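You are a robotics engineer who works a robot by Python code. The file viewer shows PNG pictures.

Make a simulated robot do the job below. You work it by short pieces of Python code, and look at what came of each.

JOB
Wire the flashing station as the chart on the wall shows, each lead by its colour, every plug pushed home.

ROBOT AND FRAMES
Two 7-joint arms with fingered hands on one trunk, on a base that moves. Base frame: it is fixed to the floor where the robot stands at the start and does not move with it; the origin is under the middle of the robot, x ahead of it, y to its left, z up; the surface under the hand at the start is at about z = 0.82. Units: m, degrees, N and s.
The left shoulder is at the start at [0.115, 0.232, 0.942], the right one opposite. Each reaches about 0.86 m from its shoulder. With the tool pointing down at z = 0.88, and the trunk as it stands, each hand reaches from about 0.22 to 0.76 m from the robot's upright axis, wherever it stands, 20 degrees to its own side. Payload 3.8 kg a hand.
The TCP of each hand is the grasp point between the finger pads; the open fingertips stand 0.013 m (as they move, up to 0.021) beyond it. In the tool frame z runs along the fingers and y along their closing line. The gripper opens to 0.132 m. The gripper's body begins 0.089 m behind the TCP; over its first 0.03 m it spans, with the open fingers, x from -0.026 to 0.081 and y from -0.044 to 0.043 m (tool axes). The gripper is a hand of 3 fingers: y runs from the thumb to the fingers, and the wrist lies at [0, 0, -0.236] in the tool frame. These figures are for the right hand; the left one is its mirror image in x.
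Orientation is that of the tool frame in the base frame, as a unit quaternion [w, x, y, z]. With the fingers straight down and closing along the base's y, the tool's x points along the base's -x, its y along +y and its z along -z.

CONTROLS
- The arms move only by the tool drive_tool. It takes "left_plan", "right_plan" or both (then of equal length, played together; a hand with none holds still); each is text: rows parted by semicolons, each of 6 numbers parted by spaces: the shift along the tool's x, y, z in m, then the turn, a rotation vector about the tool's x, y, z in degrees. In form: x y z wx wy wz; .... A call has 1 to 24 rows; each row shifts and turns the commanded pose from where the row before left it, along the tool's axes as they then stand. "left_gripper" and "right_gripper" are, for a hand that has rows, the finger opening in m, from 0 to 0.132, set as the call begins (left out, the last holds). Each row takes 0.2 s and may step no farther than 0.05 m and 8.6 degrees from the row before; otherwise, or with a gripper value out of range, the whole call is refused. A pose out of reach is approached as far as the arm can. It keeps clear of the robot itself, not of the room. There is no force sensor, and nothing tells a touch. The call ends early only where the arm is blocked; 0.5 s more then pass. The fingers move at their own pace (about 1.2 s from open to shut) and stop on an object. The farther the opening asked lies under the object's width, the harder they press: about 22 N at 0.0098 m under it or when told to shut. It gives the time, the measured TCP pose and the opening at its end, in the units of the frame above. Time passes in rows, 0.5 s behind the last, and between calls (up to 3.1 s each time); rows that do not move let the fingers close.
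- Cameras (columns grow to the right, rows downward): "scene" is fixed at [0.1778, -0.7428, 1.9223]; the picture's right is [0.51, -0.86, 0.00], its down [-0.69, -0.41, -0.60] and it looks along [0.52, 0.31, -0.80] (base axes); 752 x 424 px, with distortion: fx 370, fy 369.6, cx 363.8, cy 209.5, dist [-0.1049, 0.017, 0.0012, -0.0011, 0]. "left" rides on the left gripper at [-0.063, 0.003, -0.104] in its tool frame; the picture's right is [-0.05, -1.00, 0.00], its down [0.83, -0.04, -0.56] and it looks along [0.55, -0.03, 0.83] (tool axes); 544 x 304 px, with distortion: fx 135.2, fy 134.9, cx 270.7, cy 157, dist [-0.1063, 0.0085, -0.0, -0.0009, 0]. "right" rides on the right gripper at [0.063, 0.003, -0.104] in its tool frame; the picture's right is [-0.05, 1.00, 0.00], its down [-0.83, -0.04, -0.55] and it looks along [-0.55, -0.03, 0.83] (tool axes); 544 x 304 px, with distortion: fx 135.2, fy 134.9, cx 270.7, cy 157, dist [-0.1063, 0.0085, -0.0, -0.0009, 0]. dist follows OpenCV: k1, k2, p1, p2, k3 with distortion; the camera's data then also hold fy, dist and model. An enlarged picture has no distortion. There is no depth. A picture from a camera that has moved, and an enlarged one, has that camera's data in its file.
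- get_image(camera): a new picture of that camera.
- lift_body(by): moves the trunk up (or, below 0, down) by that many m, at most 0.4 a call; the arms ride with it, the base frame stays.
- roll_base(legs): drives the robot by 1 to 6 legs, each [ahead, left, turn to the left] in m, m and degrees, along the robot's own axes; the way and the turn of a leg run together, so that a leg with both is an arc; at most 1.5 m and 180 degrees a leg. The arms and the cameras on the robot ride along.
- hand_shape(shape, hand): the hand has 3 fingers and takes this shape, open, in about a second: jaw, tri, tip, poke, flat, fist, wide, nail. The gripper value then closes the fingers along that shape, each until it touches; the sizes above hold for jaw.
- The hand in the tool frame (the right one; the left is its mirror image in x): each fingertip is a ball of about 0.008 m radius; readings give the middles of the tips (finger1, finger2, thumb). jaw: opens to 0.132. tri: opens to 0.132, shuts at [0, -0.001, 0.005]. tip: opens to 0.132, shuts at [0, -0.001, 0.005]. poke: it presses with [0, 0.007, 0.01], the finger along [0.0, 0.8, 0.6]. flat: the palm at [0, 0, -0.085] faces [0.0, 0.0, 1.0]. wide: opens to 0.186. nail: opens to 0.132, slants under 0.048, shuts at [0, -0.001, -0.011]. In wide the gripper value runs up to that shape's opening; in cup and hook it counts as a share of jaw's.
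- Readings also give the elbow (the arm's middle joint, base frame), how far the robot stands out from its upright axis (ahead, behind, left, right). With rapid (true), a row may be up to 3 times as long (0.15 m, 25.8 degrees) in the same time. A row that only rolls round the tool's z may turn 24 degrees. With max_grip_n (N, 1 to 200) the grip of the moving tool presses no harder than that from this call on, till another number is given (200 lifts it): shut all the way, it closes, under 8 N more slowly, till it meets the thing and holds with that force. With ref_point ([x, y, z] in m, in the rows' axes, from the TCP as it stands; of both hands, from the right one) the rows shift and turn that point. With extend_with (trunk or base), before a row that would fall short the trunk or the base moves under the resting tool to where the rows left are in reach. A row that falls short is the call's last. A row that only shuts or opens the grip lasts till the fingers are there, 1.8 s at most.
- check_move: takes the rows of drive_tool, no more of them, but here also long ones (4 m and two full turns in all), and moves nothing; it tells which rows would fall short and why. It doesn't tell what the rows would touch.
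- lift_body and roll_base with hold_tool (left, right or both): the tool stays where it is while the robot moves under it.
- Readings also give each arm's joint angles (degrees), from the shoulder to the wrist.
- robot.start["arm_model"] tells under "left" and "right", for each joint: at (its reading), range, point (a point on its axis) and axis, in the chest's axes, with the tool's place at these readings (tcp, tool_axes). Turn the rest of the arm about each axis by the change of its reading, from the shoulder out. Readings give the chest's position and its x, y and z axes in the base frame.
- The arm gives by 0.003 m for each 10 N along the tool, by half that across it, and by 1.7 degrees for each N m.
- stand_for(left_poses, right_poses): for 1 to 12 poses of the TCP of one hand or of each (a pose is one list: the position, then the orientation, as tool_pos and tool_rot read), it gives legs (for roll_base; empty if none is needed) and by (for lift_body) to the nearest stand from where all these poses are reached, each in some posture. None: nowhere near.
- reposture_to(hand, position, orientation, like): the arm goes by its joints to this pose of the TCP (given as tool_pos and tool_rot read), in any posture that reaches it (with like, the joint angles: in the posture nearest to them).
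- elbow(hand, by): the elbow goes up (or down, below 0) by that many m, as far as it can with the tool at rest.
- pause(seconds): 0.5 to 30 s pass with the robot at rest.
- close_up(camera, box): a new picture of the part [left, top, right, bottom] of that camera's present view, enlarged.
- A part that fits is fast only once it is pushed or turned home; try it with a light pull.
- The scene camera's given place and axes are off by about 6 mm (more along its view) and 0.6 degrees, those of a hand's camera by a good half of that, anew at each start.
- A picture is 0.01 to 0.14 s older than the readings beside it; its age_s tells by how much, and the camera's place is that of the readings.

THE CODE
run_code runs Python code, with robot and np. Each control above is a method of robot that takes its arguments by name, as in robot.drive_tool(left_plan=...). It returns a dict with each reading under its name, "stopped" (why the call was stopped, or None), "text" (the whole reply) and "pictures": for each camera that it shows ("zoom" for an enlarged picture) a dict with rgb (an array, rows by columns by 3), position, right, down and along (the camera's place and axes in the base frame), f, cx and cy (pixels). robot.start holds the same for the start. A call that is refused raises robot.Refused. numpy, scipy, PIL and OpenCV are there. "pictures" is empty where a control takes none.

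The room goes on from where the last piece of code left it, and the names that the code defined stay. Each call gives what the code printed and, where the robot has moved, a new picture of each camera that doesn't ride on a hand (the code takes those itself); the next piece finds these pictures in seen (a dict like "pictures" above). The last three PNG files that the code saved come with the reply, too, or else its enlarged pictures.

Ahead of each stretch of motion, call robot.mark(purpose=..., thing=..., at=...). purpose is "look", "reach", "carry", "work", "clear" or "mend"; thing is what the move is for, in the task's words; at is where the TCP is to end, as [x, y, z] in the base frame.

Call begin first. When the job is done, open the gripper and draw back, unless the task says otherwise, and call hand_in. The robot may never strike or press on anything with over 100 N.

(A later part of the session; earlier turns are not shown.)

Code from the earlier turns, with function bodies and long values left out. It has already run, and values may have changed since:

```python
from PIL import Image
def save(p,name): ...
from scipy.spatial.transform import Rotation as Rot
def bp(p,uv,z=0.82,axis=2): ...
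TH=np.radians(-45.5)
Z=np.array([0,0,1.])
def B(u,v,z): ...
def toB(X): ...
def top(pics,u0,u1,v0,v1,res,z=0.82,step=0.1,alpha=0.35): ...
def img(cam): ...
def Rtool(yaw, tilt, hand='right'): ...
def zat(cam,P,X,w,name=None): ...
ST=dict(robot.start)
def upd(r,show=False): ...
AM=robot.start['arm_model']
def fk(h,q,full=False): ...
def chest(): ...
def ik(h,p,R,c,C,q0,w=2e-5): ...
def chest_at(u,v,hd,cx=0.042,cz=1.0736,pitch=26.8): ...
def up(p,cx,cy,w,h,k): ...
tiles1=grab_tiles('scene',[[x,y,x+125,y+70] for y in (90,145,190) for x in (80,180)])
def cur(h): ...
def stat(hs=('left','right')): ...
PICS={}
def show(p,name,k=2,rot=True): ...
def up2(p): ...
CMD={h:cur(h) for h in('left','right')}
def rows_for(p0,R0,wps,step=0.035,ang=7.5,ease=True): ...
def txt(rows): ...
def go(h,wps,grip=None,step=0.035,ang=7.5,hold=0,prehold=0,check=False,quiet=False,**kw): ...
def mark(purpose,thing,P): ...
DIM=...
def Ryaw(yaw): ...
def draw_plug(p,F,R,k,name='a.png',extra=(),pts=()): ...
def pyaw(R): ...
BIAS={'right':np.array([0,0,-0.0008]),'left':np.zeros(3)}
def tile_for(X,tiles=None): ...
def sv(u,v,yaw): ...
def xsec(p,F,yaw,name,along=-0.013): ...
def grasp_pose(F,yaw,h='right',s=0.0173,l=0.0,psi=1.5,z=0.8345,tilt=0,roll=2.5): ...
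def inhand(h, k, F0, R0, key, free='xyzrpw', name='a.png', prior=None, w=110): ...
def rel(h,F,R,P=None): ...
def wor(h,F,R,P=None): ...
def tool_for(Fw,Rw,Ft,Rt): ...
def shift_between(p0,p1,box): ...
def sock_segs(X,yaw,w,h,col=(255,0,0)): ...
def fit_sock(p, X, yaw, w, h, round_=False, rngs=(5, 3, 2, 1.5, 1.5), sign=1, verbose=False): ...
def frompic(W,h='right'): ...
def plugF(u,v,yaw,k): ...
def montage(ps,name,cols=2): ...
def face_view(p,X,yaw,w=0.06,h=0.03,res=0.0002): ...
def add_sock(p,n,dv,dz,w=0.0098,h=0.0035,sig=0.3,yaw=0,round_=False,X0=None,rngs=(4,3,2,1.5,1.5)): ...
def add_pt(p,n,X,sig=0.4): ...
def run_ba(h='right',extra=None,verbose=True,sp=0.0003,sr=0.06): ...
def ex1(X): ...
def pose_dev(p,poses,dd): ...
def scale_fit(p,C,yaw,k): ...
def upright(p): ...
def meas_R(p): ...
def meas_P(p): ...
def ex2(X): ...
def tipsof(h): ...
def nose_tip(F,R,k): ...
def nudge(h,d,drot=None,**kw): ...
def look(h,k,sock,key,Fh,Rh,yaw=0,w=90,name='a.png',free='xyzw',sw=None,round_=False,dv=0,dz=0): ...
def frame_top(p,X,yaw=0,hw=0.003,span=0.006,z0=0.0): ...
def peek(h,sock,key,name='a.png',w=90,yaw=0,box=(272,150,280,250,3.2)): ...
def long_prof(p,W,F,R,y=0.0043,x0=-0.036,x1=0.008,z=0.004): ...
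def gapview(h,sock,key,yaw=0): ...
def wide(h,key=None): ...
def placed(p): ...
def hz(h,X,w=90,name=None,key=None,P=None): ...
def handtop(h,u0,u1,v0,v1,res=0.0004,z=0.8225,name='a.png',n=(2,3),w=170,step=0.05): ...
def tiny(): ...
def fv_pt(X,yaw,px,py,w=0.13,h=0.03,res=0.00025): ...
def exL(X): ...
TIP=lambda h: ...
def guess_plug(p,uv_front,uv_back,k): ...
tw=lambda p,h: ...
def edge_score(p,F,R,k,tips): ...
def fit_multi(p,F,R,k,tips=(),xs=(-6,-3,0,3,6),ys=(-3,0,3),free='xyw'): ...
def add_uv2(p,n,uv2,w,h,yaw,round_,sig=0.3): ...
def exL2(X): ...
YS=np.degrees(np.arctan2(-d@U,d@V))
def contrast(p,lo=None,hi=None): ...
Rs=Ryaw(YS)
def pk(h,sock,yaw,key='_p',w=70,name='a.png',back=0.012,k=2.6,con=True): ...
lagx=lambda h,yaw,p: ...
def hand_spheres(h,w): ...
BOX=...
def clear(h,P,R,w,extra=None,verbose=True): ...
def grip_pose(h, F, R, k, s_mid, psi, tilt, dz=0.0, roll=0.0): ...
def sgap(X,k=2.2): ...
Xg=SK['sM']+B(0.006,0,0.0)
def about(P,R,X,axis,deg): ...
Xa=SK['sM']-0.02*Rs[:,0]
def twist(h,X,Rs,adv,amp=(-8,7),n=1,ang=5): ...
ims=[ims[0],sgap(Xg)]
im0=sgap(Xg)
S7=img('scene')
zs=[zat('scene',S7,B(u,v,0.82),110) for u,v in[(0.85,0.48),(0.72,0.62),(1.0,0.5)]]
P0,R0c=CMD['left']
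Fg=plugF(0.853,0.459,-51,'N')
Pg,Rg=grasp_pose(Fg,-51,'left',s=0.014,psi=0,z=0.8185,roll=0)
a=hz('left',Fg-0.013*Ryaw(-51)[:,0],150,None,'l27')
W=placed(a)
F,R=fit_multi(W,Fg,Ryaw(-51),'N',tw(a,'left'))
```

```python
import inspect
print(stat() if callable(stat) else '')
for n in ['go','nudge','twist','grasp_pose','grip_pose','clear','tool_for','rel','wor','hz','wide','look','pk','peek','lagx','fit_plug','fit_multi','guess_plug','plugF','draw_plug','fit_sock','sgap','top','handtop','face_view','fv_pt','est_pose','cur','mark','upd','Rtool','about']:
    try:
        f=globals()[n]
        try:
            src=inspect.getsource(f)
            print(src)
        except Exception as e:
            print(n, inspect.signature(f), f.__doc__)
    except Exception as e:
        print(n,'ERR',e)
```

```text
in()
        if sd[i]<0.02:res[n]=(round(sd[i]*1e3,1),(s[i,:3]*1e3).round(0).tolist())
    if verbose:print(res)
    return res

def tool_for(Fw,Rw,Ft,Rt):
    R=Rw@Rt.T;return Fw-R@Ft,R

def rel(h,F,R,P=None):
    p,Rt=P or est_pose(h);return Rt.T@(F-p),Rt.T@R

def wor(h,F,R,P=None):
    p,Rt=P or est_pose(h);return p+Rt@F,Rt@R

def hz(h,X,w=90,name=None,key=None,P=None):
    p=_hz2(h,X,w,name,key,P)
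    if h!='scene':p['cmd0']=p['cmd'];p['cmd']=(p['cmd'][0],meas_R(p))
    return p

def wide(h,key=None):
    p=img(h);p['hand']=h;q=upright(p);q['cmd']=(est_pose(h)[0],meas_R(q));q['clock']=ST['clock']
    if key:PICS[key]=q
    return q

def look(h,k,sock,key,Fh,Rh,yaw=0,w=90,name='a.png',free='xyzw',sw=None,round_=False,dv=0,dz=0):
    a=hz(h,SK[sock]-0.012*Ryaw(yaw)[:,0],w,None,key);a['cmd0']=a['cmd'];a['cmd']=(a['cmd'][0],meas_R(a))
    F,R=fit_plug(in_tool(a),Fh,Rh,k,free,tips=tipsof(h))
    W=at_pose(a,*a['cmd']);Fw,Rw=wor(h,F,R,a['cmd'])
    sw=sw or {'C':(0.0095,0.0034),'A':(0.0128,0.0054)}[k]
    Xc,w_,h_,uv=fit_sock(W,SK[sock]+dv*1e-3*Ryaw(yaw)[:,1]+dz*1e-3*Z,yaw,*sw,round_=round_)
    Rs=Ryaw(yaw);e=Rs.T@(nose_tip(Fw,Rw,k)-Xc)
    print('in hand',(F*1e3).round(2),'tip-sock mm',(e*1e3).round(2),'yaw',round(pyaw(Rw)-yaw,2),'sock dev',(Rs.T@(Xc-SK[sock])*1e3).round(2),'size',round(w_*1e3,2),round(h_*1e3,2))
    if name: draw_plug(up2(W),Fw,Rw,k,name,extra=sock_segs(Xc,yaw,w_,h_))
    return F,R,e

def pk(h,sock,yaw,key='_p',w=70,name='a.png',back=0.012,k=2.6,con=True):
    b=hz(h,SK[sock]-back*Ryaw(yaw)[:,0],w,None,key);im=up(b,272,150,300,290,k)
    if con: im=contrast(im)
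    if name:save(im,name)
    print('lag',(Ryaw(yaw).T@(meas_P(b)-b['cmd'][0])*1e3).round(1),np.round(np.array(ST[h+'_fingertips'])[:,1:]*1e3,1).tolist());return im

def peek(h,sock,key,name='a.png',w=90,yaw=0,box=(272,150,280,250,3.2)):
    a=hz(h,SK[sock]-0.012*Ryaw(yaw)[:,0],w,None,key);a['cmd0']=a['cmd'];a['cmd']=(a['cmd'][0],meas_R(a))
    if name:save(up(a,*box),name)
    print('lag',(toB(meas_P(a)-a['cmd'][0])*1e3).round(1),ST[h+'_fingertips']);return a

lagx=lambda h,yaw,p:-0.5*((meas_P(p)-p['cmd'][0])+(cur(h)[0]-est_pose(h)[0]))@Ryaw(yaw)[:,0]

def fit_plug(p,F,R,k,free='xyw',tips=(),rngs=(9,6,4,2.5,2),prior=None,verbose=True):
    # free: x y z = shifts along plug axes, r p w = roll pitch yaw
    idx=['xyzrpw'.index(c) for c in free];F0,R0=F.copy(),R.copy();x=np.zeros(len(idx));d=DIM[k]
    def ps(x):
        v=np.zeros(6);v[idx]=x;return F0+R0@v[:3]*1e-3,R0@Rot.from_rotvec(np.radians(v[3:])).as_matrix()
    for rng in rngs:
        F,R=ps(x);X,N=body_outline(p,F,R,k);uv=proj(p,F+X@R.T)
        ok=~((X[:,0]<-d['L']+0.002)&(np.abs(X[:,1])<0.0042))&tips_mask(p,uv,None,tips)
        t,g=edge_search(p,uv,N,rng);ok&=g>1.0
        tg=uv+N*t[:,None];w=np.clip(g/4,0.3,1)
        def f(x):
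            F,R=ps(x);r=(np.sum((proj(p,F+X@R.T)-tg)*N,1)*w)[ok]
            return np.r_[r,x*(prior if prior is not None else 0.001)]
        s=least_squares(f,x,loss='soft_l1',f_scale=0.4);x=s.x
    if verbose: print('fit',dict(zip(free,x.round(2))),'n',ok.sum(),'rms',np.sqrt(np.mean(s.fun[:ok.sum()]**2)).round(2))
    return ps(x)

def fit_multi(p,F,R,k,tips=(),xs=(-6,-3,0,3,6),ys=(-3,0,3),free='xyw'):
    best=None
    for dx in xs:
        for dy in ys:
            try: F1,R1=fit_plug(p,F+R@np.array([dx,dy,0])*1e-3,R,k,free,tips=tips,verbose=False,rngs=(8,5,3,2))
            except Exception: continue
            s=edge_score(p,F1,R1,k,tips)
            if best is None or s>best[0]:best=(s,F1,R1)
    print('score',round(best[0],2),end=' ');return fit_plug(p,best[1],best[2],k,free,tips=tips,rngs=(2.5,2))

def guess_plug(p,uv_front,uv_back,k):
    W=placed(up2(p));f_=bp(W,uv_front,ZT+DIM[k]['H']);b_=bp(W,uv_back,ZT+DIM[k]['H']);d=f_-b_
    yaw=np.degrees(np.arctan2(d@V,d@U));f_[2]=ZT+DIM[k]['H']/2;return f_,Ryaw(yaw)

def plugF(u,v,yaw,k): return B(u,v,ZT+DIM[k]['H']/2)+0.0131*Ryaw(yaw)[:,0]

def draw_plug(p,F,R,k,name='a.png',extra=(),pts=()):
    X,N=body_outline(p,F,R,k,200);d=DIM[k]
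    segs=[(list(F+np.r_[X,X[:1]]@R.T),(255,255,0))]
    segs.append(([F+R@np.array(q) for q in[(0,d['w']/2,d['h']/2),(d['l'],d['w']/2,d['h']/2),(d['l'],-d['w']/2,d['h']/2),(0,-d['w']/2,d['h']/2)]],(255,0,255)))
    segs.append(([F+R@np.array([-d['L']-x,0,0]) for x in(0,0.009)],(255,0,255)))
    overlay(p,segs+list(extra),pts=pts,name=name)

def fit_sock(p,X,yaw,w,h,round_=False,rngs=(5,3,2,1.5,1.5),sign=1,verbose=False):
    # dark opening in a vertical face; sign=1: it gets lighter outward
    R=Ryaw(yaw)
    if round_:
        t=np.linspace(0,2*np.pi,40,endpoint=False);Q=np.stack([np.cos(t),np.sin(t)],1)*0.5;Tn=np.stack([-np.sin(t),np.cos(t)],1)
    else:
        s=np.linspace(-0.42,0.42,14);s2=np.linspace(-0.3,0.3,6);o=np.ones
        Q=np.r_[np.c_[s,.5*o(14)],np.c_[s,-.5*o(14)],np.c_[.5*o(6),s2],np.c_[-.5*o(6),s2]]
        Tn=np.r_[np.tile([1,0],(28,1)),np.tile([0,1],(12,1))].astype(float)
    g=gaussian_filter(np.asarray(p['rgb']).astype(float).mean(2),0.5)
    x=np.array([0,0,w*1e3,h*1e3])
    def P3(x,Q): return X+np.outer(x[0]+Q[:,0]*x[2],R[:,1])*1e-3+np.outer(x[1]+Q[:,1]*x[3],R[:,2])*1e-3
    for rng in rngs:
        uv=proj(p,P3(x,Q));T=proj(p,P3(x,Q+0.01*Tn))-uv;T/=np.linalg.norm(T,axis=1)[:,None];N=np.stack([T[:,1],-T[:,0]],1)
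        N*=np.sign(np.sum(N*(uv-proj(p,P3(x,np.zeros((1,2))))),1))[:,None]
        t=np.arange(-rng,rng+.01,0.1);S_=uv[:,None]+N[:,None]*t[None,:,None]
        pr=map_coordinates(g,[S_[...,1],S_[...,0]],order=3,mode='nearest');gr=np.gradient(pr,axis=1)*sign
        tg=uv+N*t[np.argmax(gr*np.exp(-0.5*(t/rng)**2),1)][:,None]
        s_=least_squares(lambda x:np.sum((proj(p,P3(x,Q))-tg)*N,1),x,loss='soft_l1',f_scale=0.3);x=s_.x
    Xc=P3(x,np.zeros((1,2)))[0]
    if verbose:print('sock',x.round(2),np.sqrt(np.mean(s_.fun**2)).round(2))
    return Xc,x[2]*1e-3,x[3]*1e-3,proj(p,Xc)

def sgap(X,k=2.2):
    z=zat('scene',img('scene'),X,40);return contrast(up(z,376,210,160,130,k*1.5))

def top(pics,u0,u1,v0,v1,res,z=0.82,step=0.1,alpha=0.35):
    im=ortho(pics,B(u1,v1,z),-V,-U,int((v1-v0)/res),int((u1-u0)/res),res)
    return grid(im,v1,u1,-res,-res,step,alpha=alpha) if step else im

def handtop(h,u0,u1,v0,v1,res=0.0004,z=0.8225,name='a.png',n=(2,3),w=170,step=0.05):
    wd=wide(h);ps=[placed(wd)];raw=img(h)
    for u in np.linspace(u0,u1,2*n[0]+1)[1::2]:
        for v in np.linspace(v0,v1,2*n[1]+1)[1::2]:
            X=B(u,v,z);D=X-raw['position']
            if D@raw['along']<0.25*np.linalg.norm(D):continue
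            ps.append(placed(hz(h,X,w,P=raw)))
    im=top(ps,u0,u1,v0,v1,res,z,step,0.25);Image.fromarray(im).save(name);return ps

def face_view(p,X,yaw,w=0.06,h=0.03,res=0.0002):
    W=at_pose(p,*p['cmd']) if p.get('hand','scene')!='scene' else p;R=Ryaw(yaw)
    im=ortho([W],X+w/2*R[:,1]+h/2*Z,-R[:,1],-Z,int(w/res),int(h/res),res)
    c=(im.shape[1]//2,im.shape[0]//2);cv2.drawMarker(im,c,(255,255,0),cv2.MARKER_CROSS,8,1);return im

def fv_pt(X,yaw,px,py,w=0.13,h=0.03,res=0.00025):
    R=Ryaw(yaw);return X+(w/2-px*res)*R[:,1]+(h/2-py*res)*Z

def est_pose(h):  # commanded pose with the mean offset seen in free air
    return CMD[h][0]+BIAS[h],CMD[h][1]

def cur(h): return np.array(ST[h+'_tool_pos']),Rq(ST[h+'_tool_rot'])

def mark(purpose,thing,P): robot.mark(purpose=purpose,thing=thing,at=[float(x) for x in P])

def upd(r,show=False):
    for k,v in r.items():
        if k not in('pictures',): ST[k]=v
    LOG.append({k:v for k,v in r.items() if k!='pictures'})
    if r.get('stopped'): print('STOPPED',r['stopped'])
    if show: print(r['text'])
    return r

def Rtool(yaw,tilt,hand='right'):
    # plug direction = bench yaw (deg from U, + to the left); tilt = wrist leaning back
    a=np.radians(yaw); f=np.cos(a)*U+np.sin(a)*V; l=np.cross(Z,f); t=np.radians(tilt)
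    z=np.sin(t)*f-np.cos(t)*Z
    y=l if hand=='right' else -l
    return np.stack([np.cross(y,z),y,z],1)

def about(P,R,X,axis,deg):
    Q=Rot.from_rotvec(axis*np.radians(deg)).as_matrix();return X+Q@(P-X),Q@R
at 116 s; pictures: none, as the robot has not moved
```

```python
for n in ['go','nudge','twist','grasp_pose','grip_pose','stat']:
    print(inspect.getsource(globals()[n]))
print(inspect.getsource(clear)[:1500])
stat('left');stat('right')
print(BIAS, toB(F), pyaw(R))
```

```text
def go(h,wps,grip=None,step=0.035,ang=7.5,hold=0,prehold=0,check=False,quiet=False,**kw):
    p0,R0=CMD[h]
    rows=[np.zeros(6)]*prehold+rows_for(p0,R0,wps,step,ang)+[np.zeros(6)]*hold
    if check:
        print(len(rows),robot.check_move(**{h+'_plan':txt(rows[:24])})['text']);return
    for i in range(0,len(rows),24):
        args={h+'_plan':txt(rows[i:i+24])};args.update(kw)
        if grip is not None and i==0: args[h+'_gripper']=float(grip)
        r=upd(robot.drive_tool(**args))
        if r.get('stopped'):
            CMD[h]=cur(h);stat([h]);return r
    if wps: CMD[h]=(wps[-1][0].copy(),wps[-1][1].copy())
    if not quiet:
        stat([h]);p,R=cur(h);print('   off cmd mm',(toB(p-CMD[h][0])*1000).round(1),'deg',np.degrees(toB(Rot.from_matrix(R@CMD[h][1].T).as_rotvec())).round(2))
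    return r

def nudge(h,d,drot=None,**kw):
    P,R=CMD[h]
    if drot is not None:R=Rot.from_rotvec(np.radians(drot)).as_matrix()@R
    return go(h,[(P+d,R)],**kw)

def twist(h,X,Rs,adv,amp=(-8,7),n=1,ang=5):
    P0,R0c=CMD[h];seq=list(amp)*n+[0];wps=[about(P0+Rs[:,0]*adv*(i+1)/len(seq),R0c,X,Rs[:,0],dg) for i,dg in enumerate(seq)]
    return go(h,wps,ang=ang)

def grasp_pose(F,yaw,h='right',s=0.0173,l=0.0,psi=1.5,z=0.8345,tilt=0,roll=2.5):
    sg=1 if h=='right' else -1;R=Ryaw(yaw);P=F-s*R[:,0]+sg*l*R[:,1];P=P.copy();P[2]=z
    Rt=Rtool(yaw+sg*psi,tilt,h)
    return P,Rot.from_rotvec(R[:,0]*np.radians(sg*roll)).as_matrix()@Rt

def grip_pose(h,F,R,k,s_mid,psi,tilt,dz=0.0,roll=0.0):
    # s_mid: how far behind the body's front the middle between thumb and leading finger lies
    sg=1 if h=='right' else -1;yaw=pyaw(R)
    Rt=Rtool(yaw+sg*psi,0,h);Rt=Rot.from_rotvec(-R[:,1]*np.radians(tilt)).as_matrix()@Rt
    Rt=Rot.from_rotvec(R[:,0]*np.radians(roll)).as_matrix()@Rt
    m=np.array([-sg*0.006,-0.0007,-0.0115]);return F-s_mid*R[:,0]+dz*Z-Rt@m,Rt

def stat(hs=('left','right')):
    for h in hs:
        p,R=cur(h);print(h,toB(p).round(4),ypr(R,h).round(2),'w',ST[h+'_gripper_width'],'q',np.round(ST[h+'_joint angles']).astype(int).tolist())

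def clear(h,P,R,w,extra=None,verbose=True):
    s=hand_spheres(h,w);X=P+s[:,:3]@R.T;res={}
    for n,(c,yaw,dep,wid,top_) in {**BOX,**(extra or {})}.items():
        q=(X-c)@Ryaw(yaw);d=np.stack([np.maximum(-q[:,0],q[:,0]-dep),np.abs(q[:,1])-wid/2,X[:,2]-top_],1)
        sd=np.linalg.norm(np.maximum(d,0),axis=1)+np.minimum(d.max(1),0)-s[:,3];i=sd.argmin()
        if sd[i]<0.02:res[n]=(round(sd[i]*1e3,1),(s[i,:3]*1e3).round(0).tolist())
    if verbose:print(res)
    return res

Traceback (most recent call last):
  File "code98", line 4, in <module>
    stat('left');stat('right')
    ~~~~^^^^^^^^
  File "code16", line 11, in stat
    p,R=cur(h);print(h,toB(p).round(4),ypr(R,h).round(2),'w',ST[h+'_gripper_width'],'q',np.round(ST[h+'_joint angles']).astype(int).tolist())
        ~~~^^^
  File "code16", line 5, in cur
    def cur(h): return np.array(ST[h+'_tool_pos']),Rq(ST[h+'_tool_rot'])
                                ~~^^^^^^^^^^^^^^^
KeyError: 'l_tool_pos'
at 116 s; pictures: none, as the robot has not moved
```

```python
stat()
print(BIAS, toB(F), pyaw(R))
print(BOX)
h='left'
a=hz(h,F-0.013*R[:,0],170,None,'bk2h')
draw_plug(up2(placed(a)),F,R,'N','a.png')
w=wide(h);show(w,'b.png')
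S=img('scene');Image.fromarray(np.asarray(S['rgb'])).resize((1504,848)).save('c.png')
```

```text
left [0.8549 0.458  0.8435] [-5.082e+01 -1.000e-02  1.600e-01] w 0.0194 q [101, 77, -72, 118, 93, -84, -76]
right [0.9549 0.0302 0.8991] [-0.04 -0.04  0.11] w 0.0229 q [122, 67, -91, 92, 105, -83, -41]
{'right': array([ 0.    ,  0.    , -0.0008]), 'left': array([ 0.00048693, -0.00092352, -0.0015    ])} [0.85881287 0.44444632 0.8256    ] -50.161404823886265
{'supply': (array([ 1.20641686, -0.09998065,  0.        ]), -6.7, 0.15, 0.141, 0.9465), 'meter': (array([1.06651344, 0.09888414, 0.        ]), 0, 0.15, 0.13, 0.9115), 'computer': (array([ 1.00768862, -0.15941344,  0.        ]), 0.3, 0.15, 0.131, 0.9), 'hub': (array([ 0.86400028, -0.54821445,  0.        ]), 0, 0.15, 0.215, 0.899), 'phones': (array([ 0.64931189, -0.75918814,  0.        ]), 0, 0.15, 0.38, 0.868), 'rail': (array([ 1.02002079, -0.60996524,  0.        ]), 0, 0.1, 1.0, 0.88), 'wallL': (array([0.90582807, 0.89015477, 0.        ]), 0, 1.3, 0.2, 2.0)}
at 116 s; pictures: a.png, b.png, c.png
```

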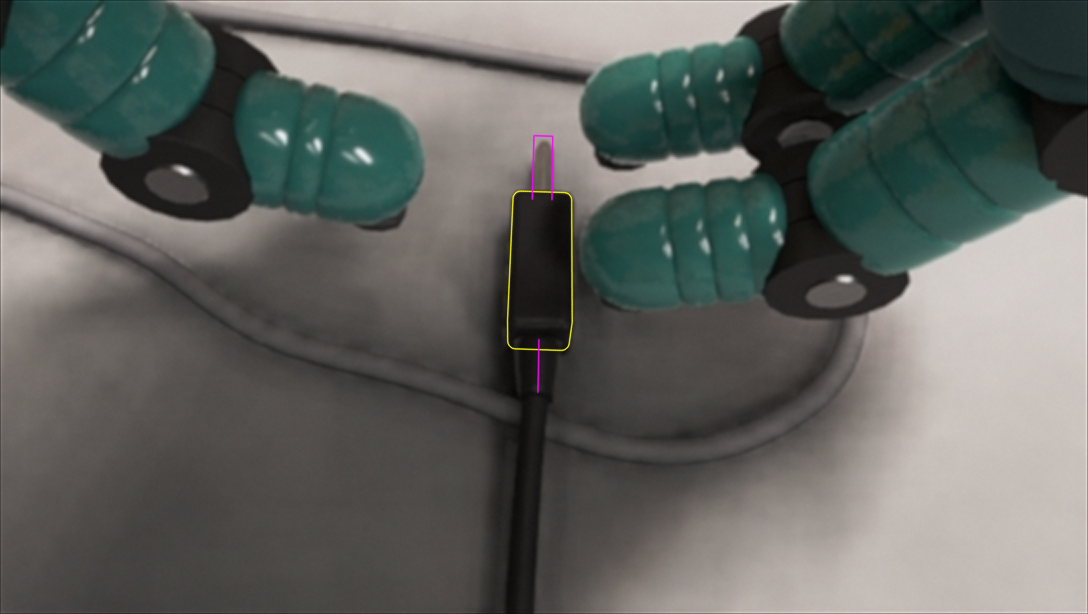

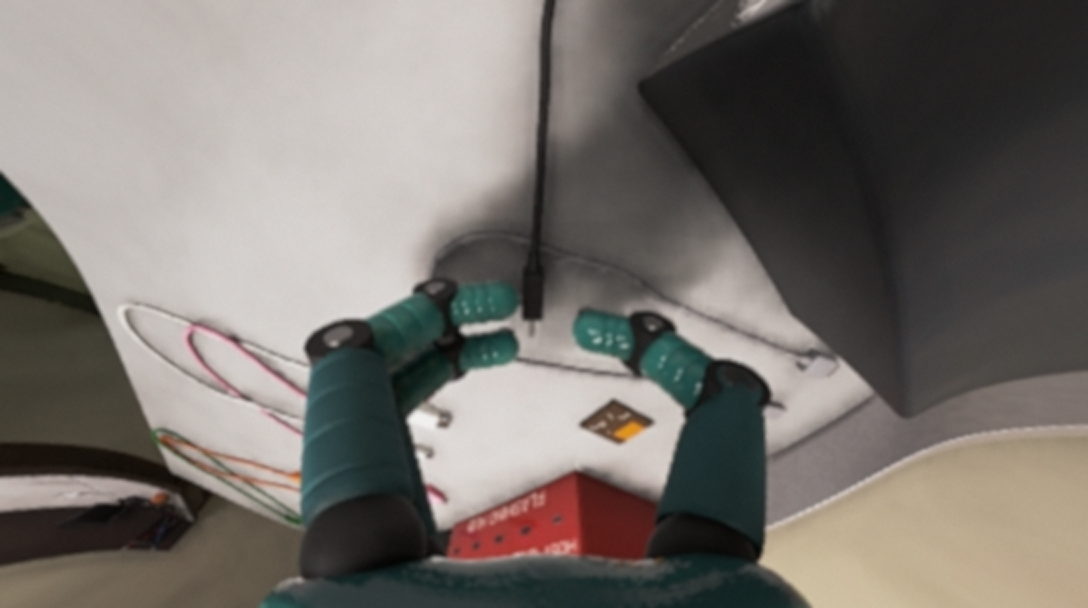

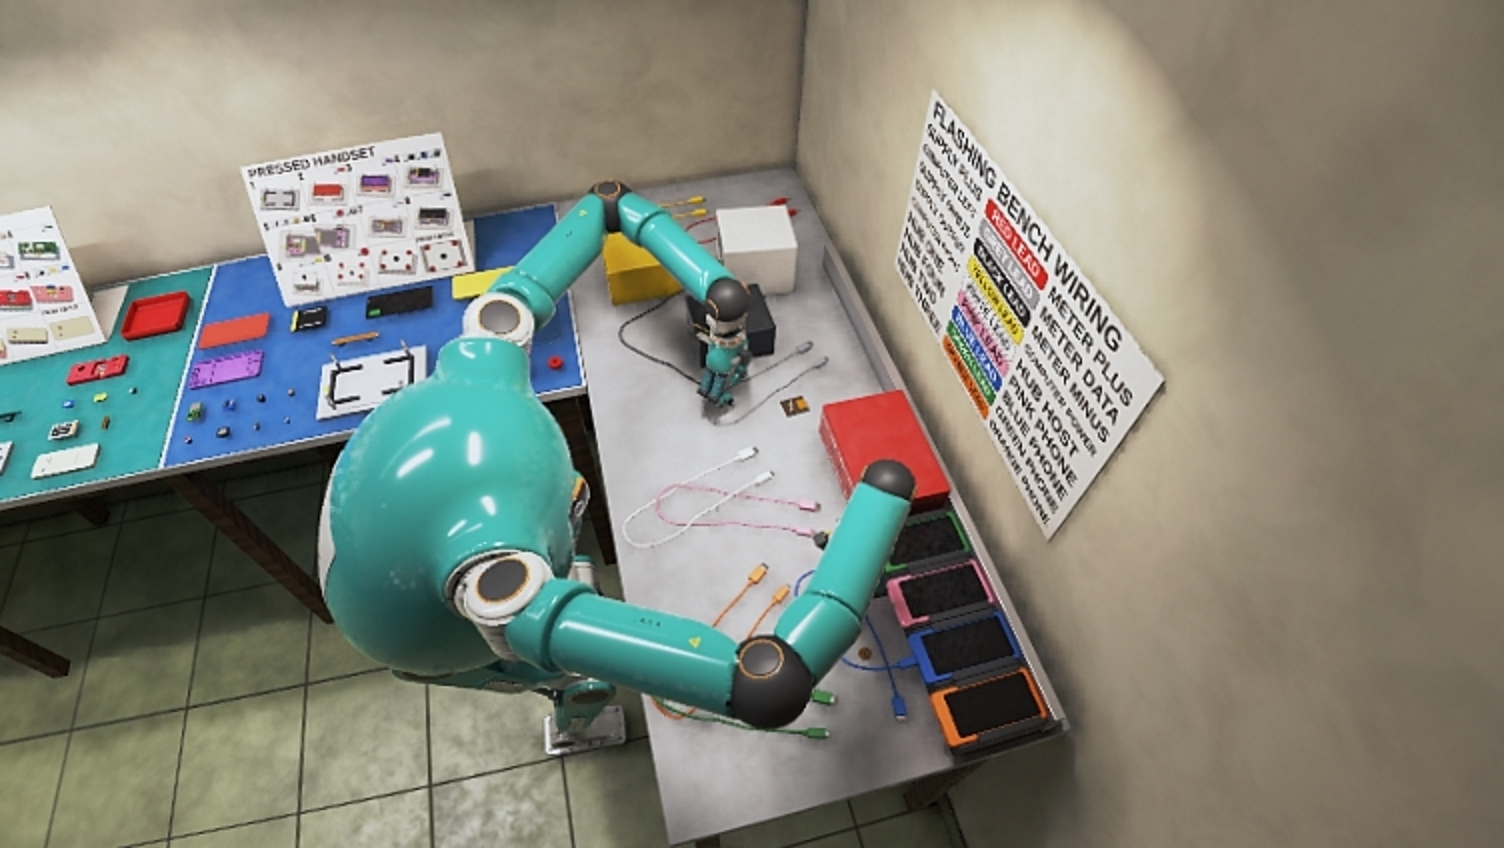

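```python
h='left'
Pg,Rg=grasp_pose(F,pyaw(R),'left',s=0.0155,psi=0,z=0.8185,roll=0)
Pg=Pg-np.r_[BIAS[h][:2],0]
print(toB(Pg),toB(CMD[h][0]));clear(h,Pg,Rg,0.02)
mark('reach','black lead, second plug',Pg)
go(h,[(Pg+0.008*Z,Rg),(Pg,Rg)],step=0.02)
go(h,[],grip=0.0,hold=1,max_grip_n=6)
print(ST[h+'_fingertips'])
a=hz(h,F-0.013*R[:,0],150,None,'bk2g');save(up2(a)['rgb'] if isinstance(up2(a),dict) else up2(a),'a.png')
```

```text
[0.84788315 0.45664803 0.8185    ] [0.85243361 0.45969943 0.8465    ]
{}
left [0.8502 0.4561 0.8177] [-50.18   0.15   0.17] w 0.0201 q [98, 76, -74, 119, 89, -81, -74]
   off cmd mm [ 2.3 -0.6 -0.8] deg [-0.01 -0.23 -0.01]
left [0.8502 0.4562 0.8176] [-50.18   0.15   0.17] w 0.0105 q [98, 76, -74, 119, 89, -81, -74]
   off cmd mm [ 2.3 -0.4 -0.9] deg [-0.01 -0.23 -0.01]
[[-0.0116, 0.0117, -0.0108], [0.012, 0.0123, -0.0107], [0.001, -0.0133, -0.0121]]
Traceback (most recent call last):
  File "code100", line 9, in <module>
    a=hz(h,F-0.013*R[:,0],150,None,'bk2g');save(up2(a)['rgb'] if isinstance(up2(a),dict) else up2(a),'a.png')
                                           ~~~~^^^^^^^^^^^^^^^^^^^^^^^^^^^^^^^^^^^^^^^^^^^^^^^^^^^^^^^^^^^^^^
  File "code1", line 4, in save
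    Image.fromarray(np.asarray(p['rgb']).astype('uint8')).save(name)
                               ~^^^^^^^
IndexError: only integers, slices (`:`), ellipsis (`...`), numpy.newaxis (`None`) and integer or boolean arrays are valid indices
at 118 s; pictures: scene, 495_zoom.png
```

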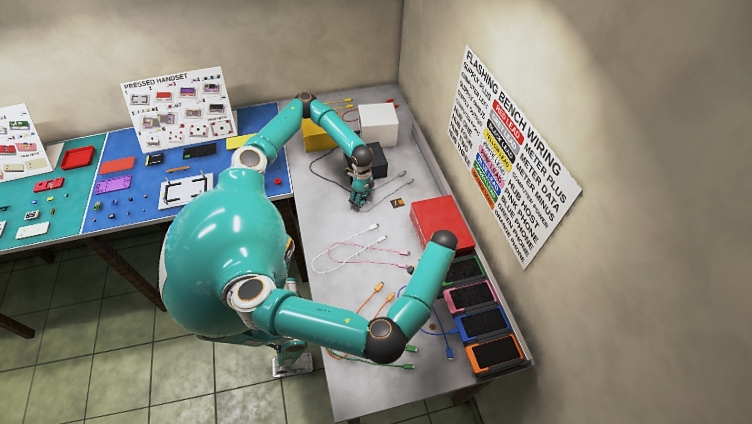

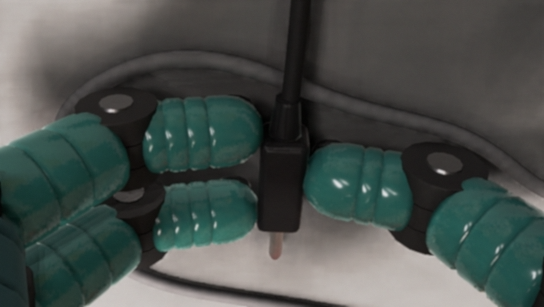

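```python
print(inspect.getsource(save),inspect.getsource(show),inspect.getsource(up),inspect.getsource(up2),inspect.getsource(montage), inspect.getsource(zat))
im=top(tiles1,0.35,1.0,0.40,1.15,0.0007,z=0.822,step=0.05,alpha=0.2);Image.fromarray(im).save('a.png')
```

```text
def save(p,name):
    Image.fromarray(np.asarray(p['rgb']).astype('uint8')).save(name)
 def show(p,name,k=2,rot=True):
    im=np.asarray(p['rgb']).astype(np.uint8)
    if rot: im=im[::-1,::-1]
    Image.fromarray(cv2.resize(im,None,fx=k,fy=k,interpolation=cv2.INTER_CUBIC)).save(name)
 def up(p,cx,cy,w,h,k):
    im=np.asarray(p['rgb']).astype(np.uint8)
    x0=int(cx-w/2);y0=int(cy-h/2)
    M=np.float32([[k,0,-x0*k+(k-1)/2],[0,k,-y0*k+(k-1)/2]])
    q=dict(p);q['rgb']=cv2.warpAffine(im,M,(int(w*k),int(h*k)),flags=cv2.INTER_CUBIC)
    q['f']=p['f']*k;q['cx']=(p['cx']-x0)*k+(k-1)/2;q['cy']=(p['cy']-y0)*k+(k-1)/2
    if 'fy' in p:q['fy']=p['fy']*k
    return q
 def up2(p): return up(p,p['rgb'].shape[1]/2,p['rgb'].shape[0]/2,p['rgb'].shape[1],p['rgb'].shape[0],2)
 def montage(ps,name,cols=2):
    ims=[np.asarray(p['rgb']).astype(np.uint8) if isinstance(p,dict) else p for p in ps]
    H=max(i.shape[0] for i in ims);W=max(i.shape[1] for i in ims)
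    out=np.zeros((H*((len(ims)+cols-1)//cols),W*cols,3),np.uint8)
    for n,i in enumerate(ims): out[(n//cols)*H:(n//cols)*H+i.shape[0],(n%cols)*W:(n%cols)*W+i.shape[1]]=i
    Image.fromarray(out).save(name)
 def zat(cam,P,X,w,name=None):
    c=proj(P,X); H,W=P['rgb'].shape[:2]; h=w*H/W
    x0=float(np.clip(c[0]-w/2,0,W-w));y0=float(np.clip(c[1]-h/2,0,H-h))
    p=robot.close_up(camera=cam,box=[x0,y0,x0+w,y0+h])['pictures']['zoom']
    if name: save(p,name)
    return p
at 118 s; pictures: a.png
```

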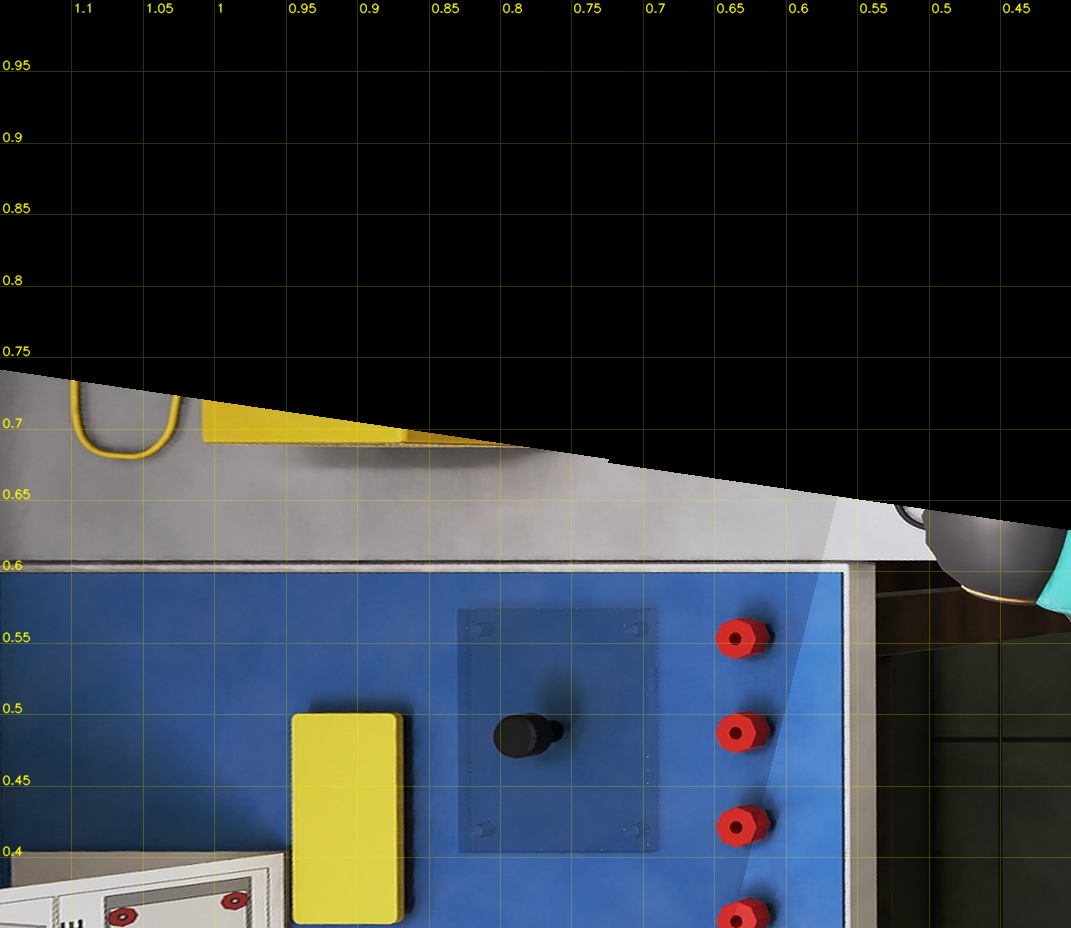

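```python
h='left'
P0,R0=CMD[h]
wps=[(P0+0.008*Z,R0),(P0+0.016*Z,R0),(P0+0.04*Z,R0),(B(0.80,0.50,0.905),Rtool(-38,0,h)),(B(0.72,0.60,0.945),Rtool(-22,0,h)),(B(0.65,0.72,0.94),Rtool(-8,0,h)),(B(0.618,0.80,0.915),Rtool(0,0,h)),(B(0.618,0.825,0.89),Rtool(0,0,h))]
for P_,R_ in wps: clear(h,P_,R_,0.011)
go(h,wps,step=0.04,ang=6.5,check=True)
print([j['range'] for j in robot.start['arm_model']['left']['joints']] if 'joints' in robot.start['arm_model']['left'] else robot.start['arm_model']['left'].keys())
```

```text
{}
{}
{}
{'computer': (np.float64(18.5), [0.0, -35.0, -20.0])}
{}
{}
{}
{}
17 left hand would fall short: row 15, 16 (row 15: joint 2 at its end (1 is at the shoulder); short by 0.028 m and 2.0 degrees; another posture of the arm reaches the last pose; with extend_with the robot looks for a place from which the rows are in reach)
left fingertips at the last pose, as now bent (base frame): [[1.005, 0.137, 0.899], [1.022, 0.12, 0.899], [1.031, 0.146, 0.9]]
dict_keys(['at', 'range', 'point', 'axis', 'slides', 'tcp', 'tool_axes'])
at 118 s; pictures: scene
```

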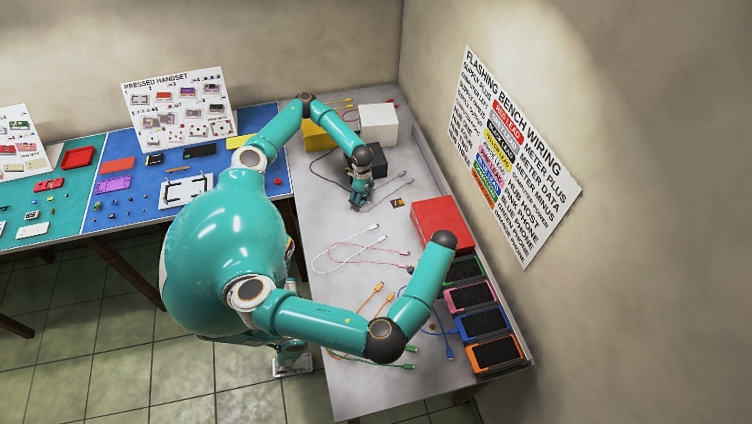

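```python
h='left';c,C=chest();print(toB(c),C.round(2))
q=np.array(ST[h+'_joint angles'])
def elbow_of(h,q,c,C):
    P,T,pts,axs=fk(h,q,True);return toB(c+C@pts[3])
print(elbow_of(h,q,c,C),toB(np.array(ST['left_elbow'])))
for v in (0.79,0.83,0.87):
  for tilt in(0,10):
    P=B(0.65,v,0.869);R_=Rtool(0,tilt,h);sols=[]
    for q3 in range(-140,141,20):
        for q5,q6 in((90,-80),(-90,80)):
            q0=np.array([130,110,q3,110,q5,q6,-80 if q5>0 else 100.]);s,e=ik(h,P,R_,c,C,q0)
            if e<0.001 and not any(np.abs(s-t).max()<12 for t in sols):sols.append(s)
    print(v,tilt)
    for s in sols:print('   ',s.round(0),elbow_of(h,s,c,C).round(2))
```

```text
[0.43691518 0.2375913  1.0792    ] [[ 0.63  0.72  0.31]
 [-0.64  0.7  -0.32]
 [-0.44  0.    0.9 ]]
[0.70147276 0.71229717 1.09868058] [0.70072984 0.70950107 1.0977    ]
0.79 0
    [ 131.  146. -110.  120.   93.  -88.  -89.] [0.35 0.77 1.11]
    [ 131.  146. -110.  120.  -87.   88.   91.] [0.35 0.77 1.11]
    [ 118.  143. -104.  121.   98.  -80.  -90.] [0.36 0.76 1.15]
    [ 118.  143. -104.  121.  -82.   80.   90.] [0.36 0.76 1.15]
    [101. 142. -96. 121. 104. -71. -92.] [0.37 0.75 1.2 ]
    [101. 142. -96. 121. -76.  71.  88.] [0.37 0.75 1.2 ]
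    [ 85. 142. -88. 121. 111. -62. -95.] [0.38 0.74 1.23]
    [ 85. 142. -88. 121. -69.  62.  85.] [0.38 0.74 1.23]
    [ -12.   65.   60.  118.   82. -115.  -85.] [0.38 0.78 0.98]
    [-12.  65.  60. 118. -98. 115.  95.] [0.38 0.78 0.98]
    [170.  54. 121. 119.  41.  35.  -8.] [0.66 0.6  1.34]
0.79 10
    [  -8.   55.   65.  123.   78. -115.  -90.] [0.36 0.76 0.94]
    [  -8.   55.   65.  123. -102.  115.   90.] [0.36 0.76 0.94]
    [170.  55. 115. 123.  63.  39. -32.] [0.65 0.61 1.34]
0.83 0
    [ 131.  145. -111.  112.   94.  -88.  -96.] [0.36 0.77 1.12]
    [ 131.  145. -111.  112.  -86.   88.   84.] [0.36 0.77 1.12]
    [ 119.  142. -106.  112.   99.  -80.  -97.] [0.36 0.76 1.15]
    [ 119.  142. -106.  112.  -81.   80.   83.] [0.36 0.76 1.15]
    [103. 141. -99. 112. 105. -72. -99.] [0.37 0.76 1.19]
    [103. 141. -99. 112. -75.  72.  81.] [0.37 0.76 1.19]
    [  87.  140.  -91.  113.  112.  -64. -102.] [0.39 0.75 1.23]
    [ 87. 140. -91. 113. -68.  64.  78.] [0.39 0.75 1.23]
    [ -12.   65.   60.  110.   79. -115.  -94.] [0.38 0.78 0.98]
    [ -12.   65.   60.  110. -101.  115.   86.] [0.38 0.78 0.98]
    [170.  59. 120. 111.  35.  37.  -4.] [0.65 0.63 1.33]
0.83 10
    [ 100.  147. -100.  116.  109.  -59. -104.] [0.34 0.74 1.2 ]
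    [ 100.  147. -100.  116.  -71.   59.   76.] [0.34 0.74 1.2 ]
    [  -8.   56.   66.  115.   75. -115.  -98.] [0.37 0.76 0.94]
    [  -8.   56.   66.  115. -105.  115.   82.] [0.37 0.76 0.94]
    [170.  60. 114. 115.  57.  41. -27.] [0.64 0.64 1.33]
    [ 169.   60.  114.  115. -122.  -41.  152.] [0.65 0.63 1.32]
0.87 0
    [ 131.  143. -112.  103.   94.  -87. -104.] [0.37 0.77 1.12]
    [ 131.  143. -112.  103.  -86.   87.   76.] [0.37 0.77 1.12]
    [ 116.  140. -106.  103.  102.  -78. -105.] [0.37 0.77 1.16]
    [ 116.  140. -106.  103.  -78.   78.   75.] [0.37 0.77 1.16]
    [ 100.  138.  -99.  103.  109.  -70. -107.] [0.39 0.76 1.2 ]
    [100. 138. -99. 103. -71.  70.  73.] [0.39 0.76 1.2 ]
    [ -10.   66.   61.  102.   76. -115. -102.] [0.39 0.79 0.99]
    [ -10.   66.   61.  102. -104.  115.   78.] [0.39 0.79 0.99]
    [170.  65. 119. 102.  29.  41.   0.] [0.63 0.66 1.31]
0.87 10
    [ 118.  147. -107.  107.  102.  -71. -108.] [0.34 0.75 1.15]
    [ 118.  147. -107.  107.  -78.   71.   72.] [0.34 0.75 1.15]
    [ 105.  145. -103.  107.  109.  -63. -111.] [0.35 0.75 1.19]
    [ 105.  145. -103.  107.  -71.   63.   69.] [0.35 0.75 1.19]
    [  -6.   58.   67.  106.   72. -115. -106.] [0.38 0.77 0.94]
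    [  -6.   58.   67.  106. -108.  115.   74.] [0.38 0.77 0.94]
    [170.  66. 113. 105.  50.  43. -21.] [0.63 0.66 1.31]
    [ 165.   64.  114.  106. -124.  -47.  155.] [0.65 0.65 1.3 ]
at 118 s; pictures: none, as the robot has not moved
```

```python
print([k for k in ST.keys()]);
for k in ST:
    if 'stand' in k or 'base' in k: print(k,ST[k])
S=img('scene')
z=zat('scene',S,B(0.5,0.35,0.3),260,'a.png')
def best_q(h,P,R_,c,C,q0):
    s,e=ik(h,P,R_,c,C,np.array(q0,float));rg=np.array(AM[h]['range']);return s,e,np.minimum(s-rg[:,0],rg[:,1]-s).min()
T={'m1':('left',0.62,0.79,0.87,0,0),'m2':('left',0.62,0.83,0.87,0,0),'m2t':('left',0.655,0.83,0.87,-20,10),'m2u':('left',0.655,0.79,0.87,20,10),'gA':('left',1.03,0.545,0.8185,23,0),'gC':('left',1.05,0.498,0.8185,23,0),'gC6':('left',1.05,0.498,0.8185,23,6),'cL':('left',0.77,0.6055,0.87,0,0),'cP':('left',0.77,0.647,0.87,0,0),'sP':('left',0.905,0.837,0.87,-7,0),'wA':('left',0.85,0.323,0.8185,13,0),'yl':('left',0.68,1.06,0.8185,0,0),'rl':('left',0.875,0.955,0.8185,0,0),
 'or':('right',0.98,-0.204,0.87,0,0),'hH':('right',0.98,0.316,0.87,0,0),'gA_':('right',0.85,-0.12,0.8185,-26,0),'oA':('right',0.815,0.094,0.8185,38,0)}
for st in [(0.41,0.30,8),(0.41,0.32,5),(0.40,0.30,14)]:
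    c,C=chest_at(*st,cz=1.0792,pitch=26.3);print(st)
    for n,(hh,u,v,zz,yw,tl) in T.items():
        s,e,m=best_q(hh,B(u,v,zz),Rtool(yw,tl,hh),c,C,[115,100,-90,100,100,-80,-70])
        print('  ',n,s.round(0),round(e*1e3,1),round(m))
```

```text
['stopped', 'text', 'clock', 'left_tool_pos', 'left_tool_rot', 'left_gripper_width', 'left_shape', 'left_fingertips', 'left_joint angles', 'left_elbow', 'right_tool_pos', 'right_tool_rot', 'right_gripper_width', 'right_shape', 'right_fingertips', 'right_joint angles', 'right_elbow', 'trunk travel left (down, up)', 'robot x, y, heading', 'stands out', 'chest position', 'chest axes', 'pictures', 'arm_model', "right joints allow a turn about the tool's z of", "left joints allow a turn about the tool's z of"]
stands out [0.61, 0.28, 0.544, 0.489]
(0.41, 0.3, 8)
   m1 [111. 137. -96. 135.  99. -76. -77.] 0.0 9
   m2 [111. 137. -98. 128. 100. -76. -85.] 0.0 10
   m2t [ 115.  138. -102.  126.  102.  -68. -109.] 0.0 9
   m2u [112. 137. -97. 138.  92. -68. -52.] 0.0 6
   gA [115.  45. -91.  61. 102. -79. -36.] 0.0 36
   gC [116.  36. -90.  50. 103. -80. -37.] 0.0 35
   gC6 [116.  40. -91.  60.  97. -76. -29.] 0.0 39
   cL [117.  90. -89. 131.  99. -77. -33.] 0.0 13
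   cP [116.  96. -90. 129.  99. -77. -42.] 0.0 15
   sP [110.  86. -90.  75. 105. -81. -93.] 0.0 34
   wA [121.  35. -90. 100.  96. -75.   5.] 0.0 40
   yl [  97.  109. -105.   64.  122.  -68. -130.] 0.0 38
   rl [  99.   85.  -90.   54.  110.  -77. -109.] 0.0 38
   or [107.  99. -94.  74. 108. -79. -86.] 0.0 36
   hH [123.  45. -90.  82. 103. -80. -21.] 0.0 35
   gA_ [ 106.  116. -100.  116.   98.  -67.  -35.] 0.0 28
   oA [110.  91. -92. 136.  89. -71. -51.] 0.0 8
(0.41, 0.32, 5)
   m1 [111. 142. -97. 140.  99. -76. -75.] 0.0 4
   m2 [111. 143. -98. 133.  99. -76. -83.] 0.0 4
   m2t [ 115.  144. -102.  130.  101.  -68. -107.] 0.0 3
   m2u [112. 142. -98. 143.  91. -68. -50.] 0.0 1
   gA [115.  49. -91.  66. 102. -78. -32.] 0.0 37
   gC [116.  40. -91.  56. 103. -79. -32.] 0.0 36
   gC6 [116.  43. -92.  65.  96. -75. -25.] 0.0 40
   cL [117.  92. -89. 134.  98. -77. -28.] 0.0 10
   cP [116.  99. -90. 132.  99. -77. -37.] 0.0 12
   sP [110.  91. -91.  81. 105. -80. -89.] 0.0 35
   wA [121.  35. -90. 100.  96. -75.   8.] 0.0 40
   yl [ 103.  116. -112.   71.  119.  -66. -126.] 0.0 31
   rl [  99.   92.  -92.   63.  110.  -74. -104.] 0.0 41
   or [107.  94. -92.  67. 108. -81. -90.] 0.0 34
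   hH [123.  44. -90.  80. 103. -81. -24.] 0.0 34
   gA_ [106. 112. -99. 112.  99. -67. -39.] 0.0 32
   oA [110.  90. -92. 134.  90. -72. -56.] 0.0 10
(0.4, 0.3, 14)
   m1 [112. 124. -94. 132.  99. -76. -73.] 0.0 12
   m2 [112. 125. -95. 125. 100. -76. -82.] 0.0 19
   m2t [ 114.  125.  -98.  123.  102.  -66. -105.] 0.0 21
   m2u [112. 124. -94. 135.  92. -68. -48.] 0.0 9
   gA [116.  30. -90.  41. 103. -82. -46.] 0.0 33
   gC [117.  13. -88.  14. 103. -85. -55.] 0.5 12
   gC6 [118.  24. -91.  41.  99. -77. -40.] 0.0 38
   cL [119.  79. -89. 124.  99. -78. -35.] 0.0 20
   cP [117.  85. -89. 122.  99. -78. -43.] 0.0 22
   sP [112.  73. -89.  64. 104. -83. -96.] 0.0 32
   wA [123.  26. -90.  91.  98. -76.  -2.] 0.0 39
   yl [  95.   99.  -95.   59.  116.  -72. -126.] 0.0 43
   rl [ 102.   70.  -88.   40.  107.  -81. -112.] 0.0 34
   or [107. 107. -97.  75. 110. -78. -88.] 0.0 37
   hH [121.  54. -91.  87. 103. -80. -19.] 0.0 35
   gA_ [ 106.  124. -103.  117.   99.  -65.  -38.] 0.0 23
   oA [109. 101. -94. 139.  89. -70. -52.] 0.0 5
at 118 s; pictures: a.png
```

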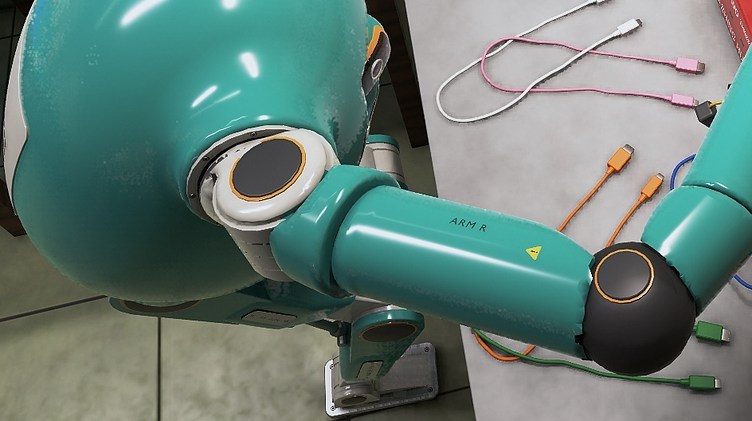

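```python
S=img('scene')
print('leg foot',toB(bp(S,(301.5,281),0.0)).round(3))
for px in [(326,362),(436,343),(438,396),(332,416)]:
    print(toB(bp(z,px,0.03)).round(3))
z2=zat('scene',S,B(0.55,0.58,0.4),130,'a.png')
print(ST['robot x, y, heading'],toB(np.r_[ST['robot x, y, heading'][:2],0]))
import re
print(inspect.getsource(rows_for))
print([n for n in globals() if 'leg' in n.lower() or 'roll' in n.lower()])
```

```text
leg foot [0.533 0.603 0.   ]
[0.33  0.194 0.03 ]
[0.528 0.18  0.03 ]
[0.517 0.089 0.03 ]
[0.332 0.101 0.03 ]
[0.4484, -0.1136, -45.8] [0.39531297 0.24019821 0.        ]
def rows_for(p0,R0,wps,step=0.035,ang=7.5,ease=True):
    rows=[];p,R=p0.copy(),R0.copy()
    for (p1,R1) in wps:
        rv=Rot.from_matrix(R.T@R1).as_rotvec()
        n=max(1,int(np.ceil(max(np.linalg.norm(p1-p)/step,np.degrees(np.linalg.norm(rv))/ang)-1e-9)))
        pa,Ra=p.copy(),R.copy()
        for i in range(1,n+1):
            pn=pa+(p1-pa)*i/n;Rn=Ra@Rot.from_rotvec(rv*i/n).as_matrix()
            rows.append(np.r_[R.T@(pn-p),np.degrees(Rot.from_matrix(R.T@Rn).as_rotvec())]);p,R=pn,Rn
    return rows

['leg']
at 118 s; pictures: a.png
```

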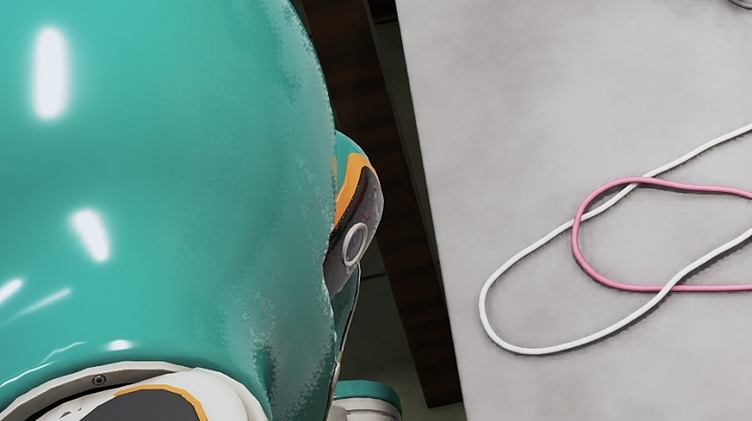

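```python
def go2(wl,wr,gl=None,gr=None,step=0.035,ang=6.5,**kw):
    rl=rows_for(*CMD['left'],wl,step,ang);rr=rows_for(*CMD['right'],wr,step,ang);n=max(len(rl),len(rr))
    rl+=[np.zeros(6)]*(n-len(rl));rr+=[np.zeros(6)]*(n-len(rr));assert n<=24
    a=dict(left_plan=txt(rl),right_plan=txt(rr),**kw)
    if gl is not None:a['left_gripper']=gl
    if gr is not None:a['right_gripper']=gr
    r=upd(robot.drive_tool(**a))
    for h,w in(('left',wl),('right',wr)):
        CMD[h]=cur(h) if r.get('stopped') else (w[-1][0].copy(),w[-1][1].copy())
    stat();return r
def base_T():
    x,y,hd=ST['robot x, y, heading'];return np.array([x,y,0.]),Rot.from_euler('z',hd,degrees=True).as_matrix(),hd
def base_to(u,v,hd,**kw):
    p0,Q0,h0=base_T();d=Q0.T@(B(u,v,0)-p0);th=np.radians(np.degrees(TH)+hd-h0)
    M=np.array([[np.sin(th),-(1-np.cos(th))],[1-np.cos(th),np.sin(th)]])/th if abs(th)>1e-4 else np.eye(2)
    a=np.linalg.solve(M,d[:2]);print('leg',a.round(3),round(np.degrees(th),1))
    r=upd(robot.roll_base(legs=[[float(a[0]),float(a[1]),float(np.degrees(th))]],**kw))
    p1,Q1,h1=base_T();Q=Q1@Q0.T
    for h in('left','right'):
        if kw.get('hold_tool') in(h,'both'):continue
        CMD[h]=(p1+Q@(CMD[h][0]-p0),Q@CMD[h][1]);BIAS[h]=Q@BIAS[h]
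    print('base',toB(p1).round(4),round(h1-np.degrees(TH),2));stat()
    for h in('left','right'):print(h,'off',(toB(cur(h)[0]-CMD[h][0])*1e3).round(1),np.degrees(toB(Rot.from_matrix(cur(h)[1]@CMD[h][1].T).as_rotvec())).round(2))
h='left';P0,R0=CMD[h]
mark('carry','black lead, second plug',B(0.618,0.825,0.89))
go2([(P0+0.008*Z,R0),(P0+0.016*Z,R0),(P0+0.04*Z,R0),(B(0.80,0.475,0.90),Rtool(-42,0,h)),(B(0.75,0.50,0.93),Rtool(-32,0,h))],
    [(B(0.92,0.028,0.94),Rtool(-3,0,'right')),(B(0.86,0.022,0.955),Rtool(-6,0,'right'))])
a=hz(h,TIP(h),150,None,'bk2c');show(a,'a.png',rot=False)
print(ST['left_fingertips'])
```

```text
left [0.7489 0.5001 0.9289] [-31.91   0.29   0.38] w 0.0089 q [106, 98, -63, 138, 108, -88, -55]
right [0.8596 0.0202 0.9542] [-5.68  0.21  0.1 ] w 0.0229 q [127, 80, -86, 114, 108, -87, -24]
[[-0.0116, 0.0117, -0.0108], [0.012, 0.0123, -0.0107], [-0.0002, -0.0131, -0.0126]]
at 120 s; pictures: scene, a.png
```

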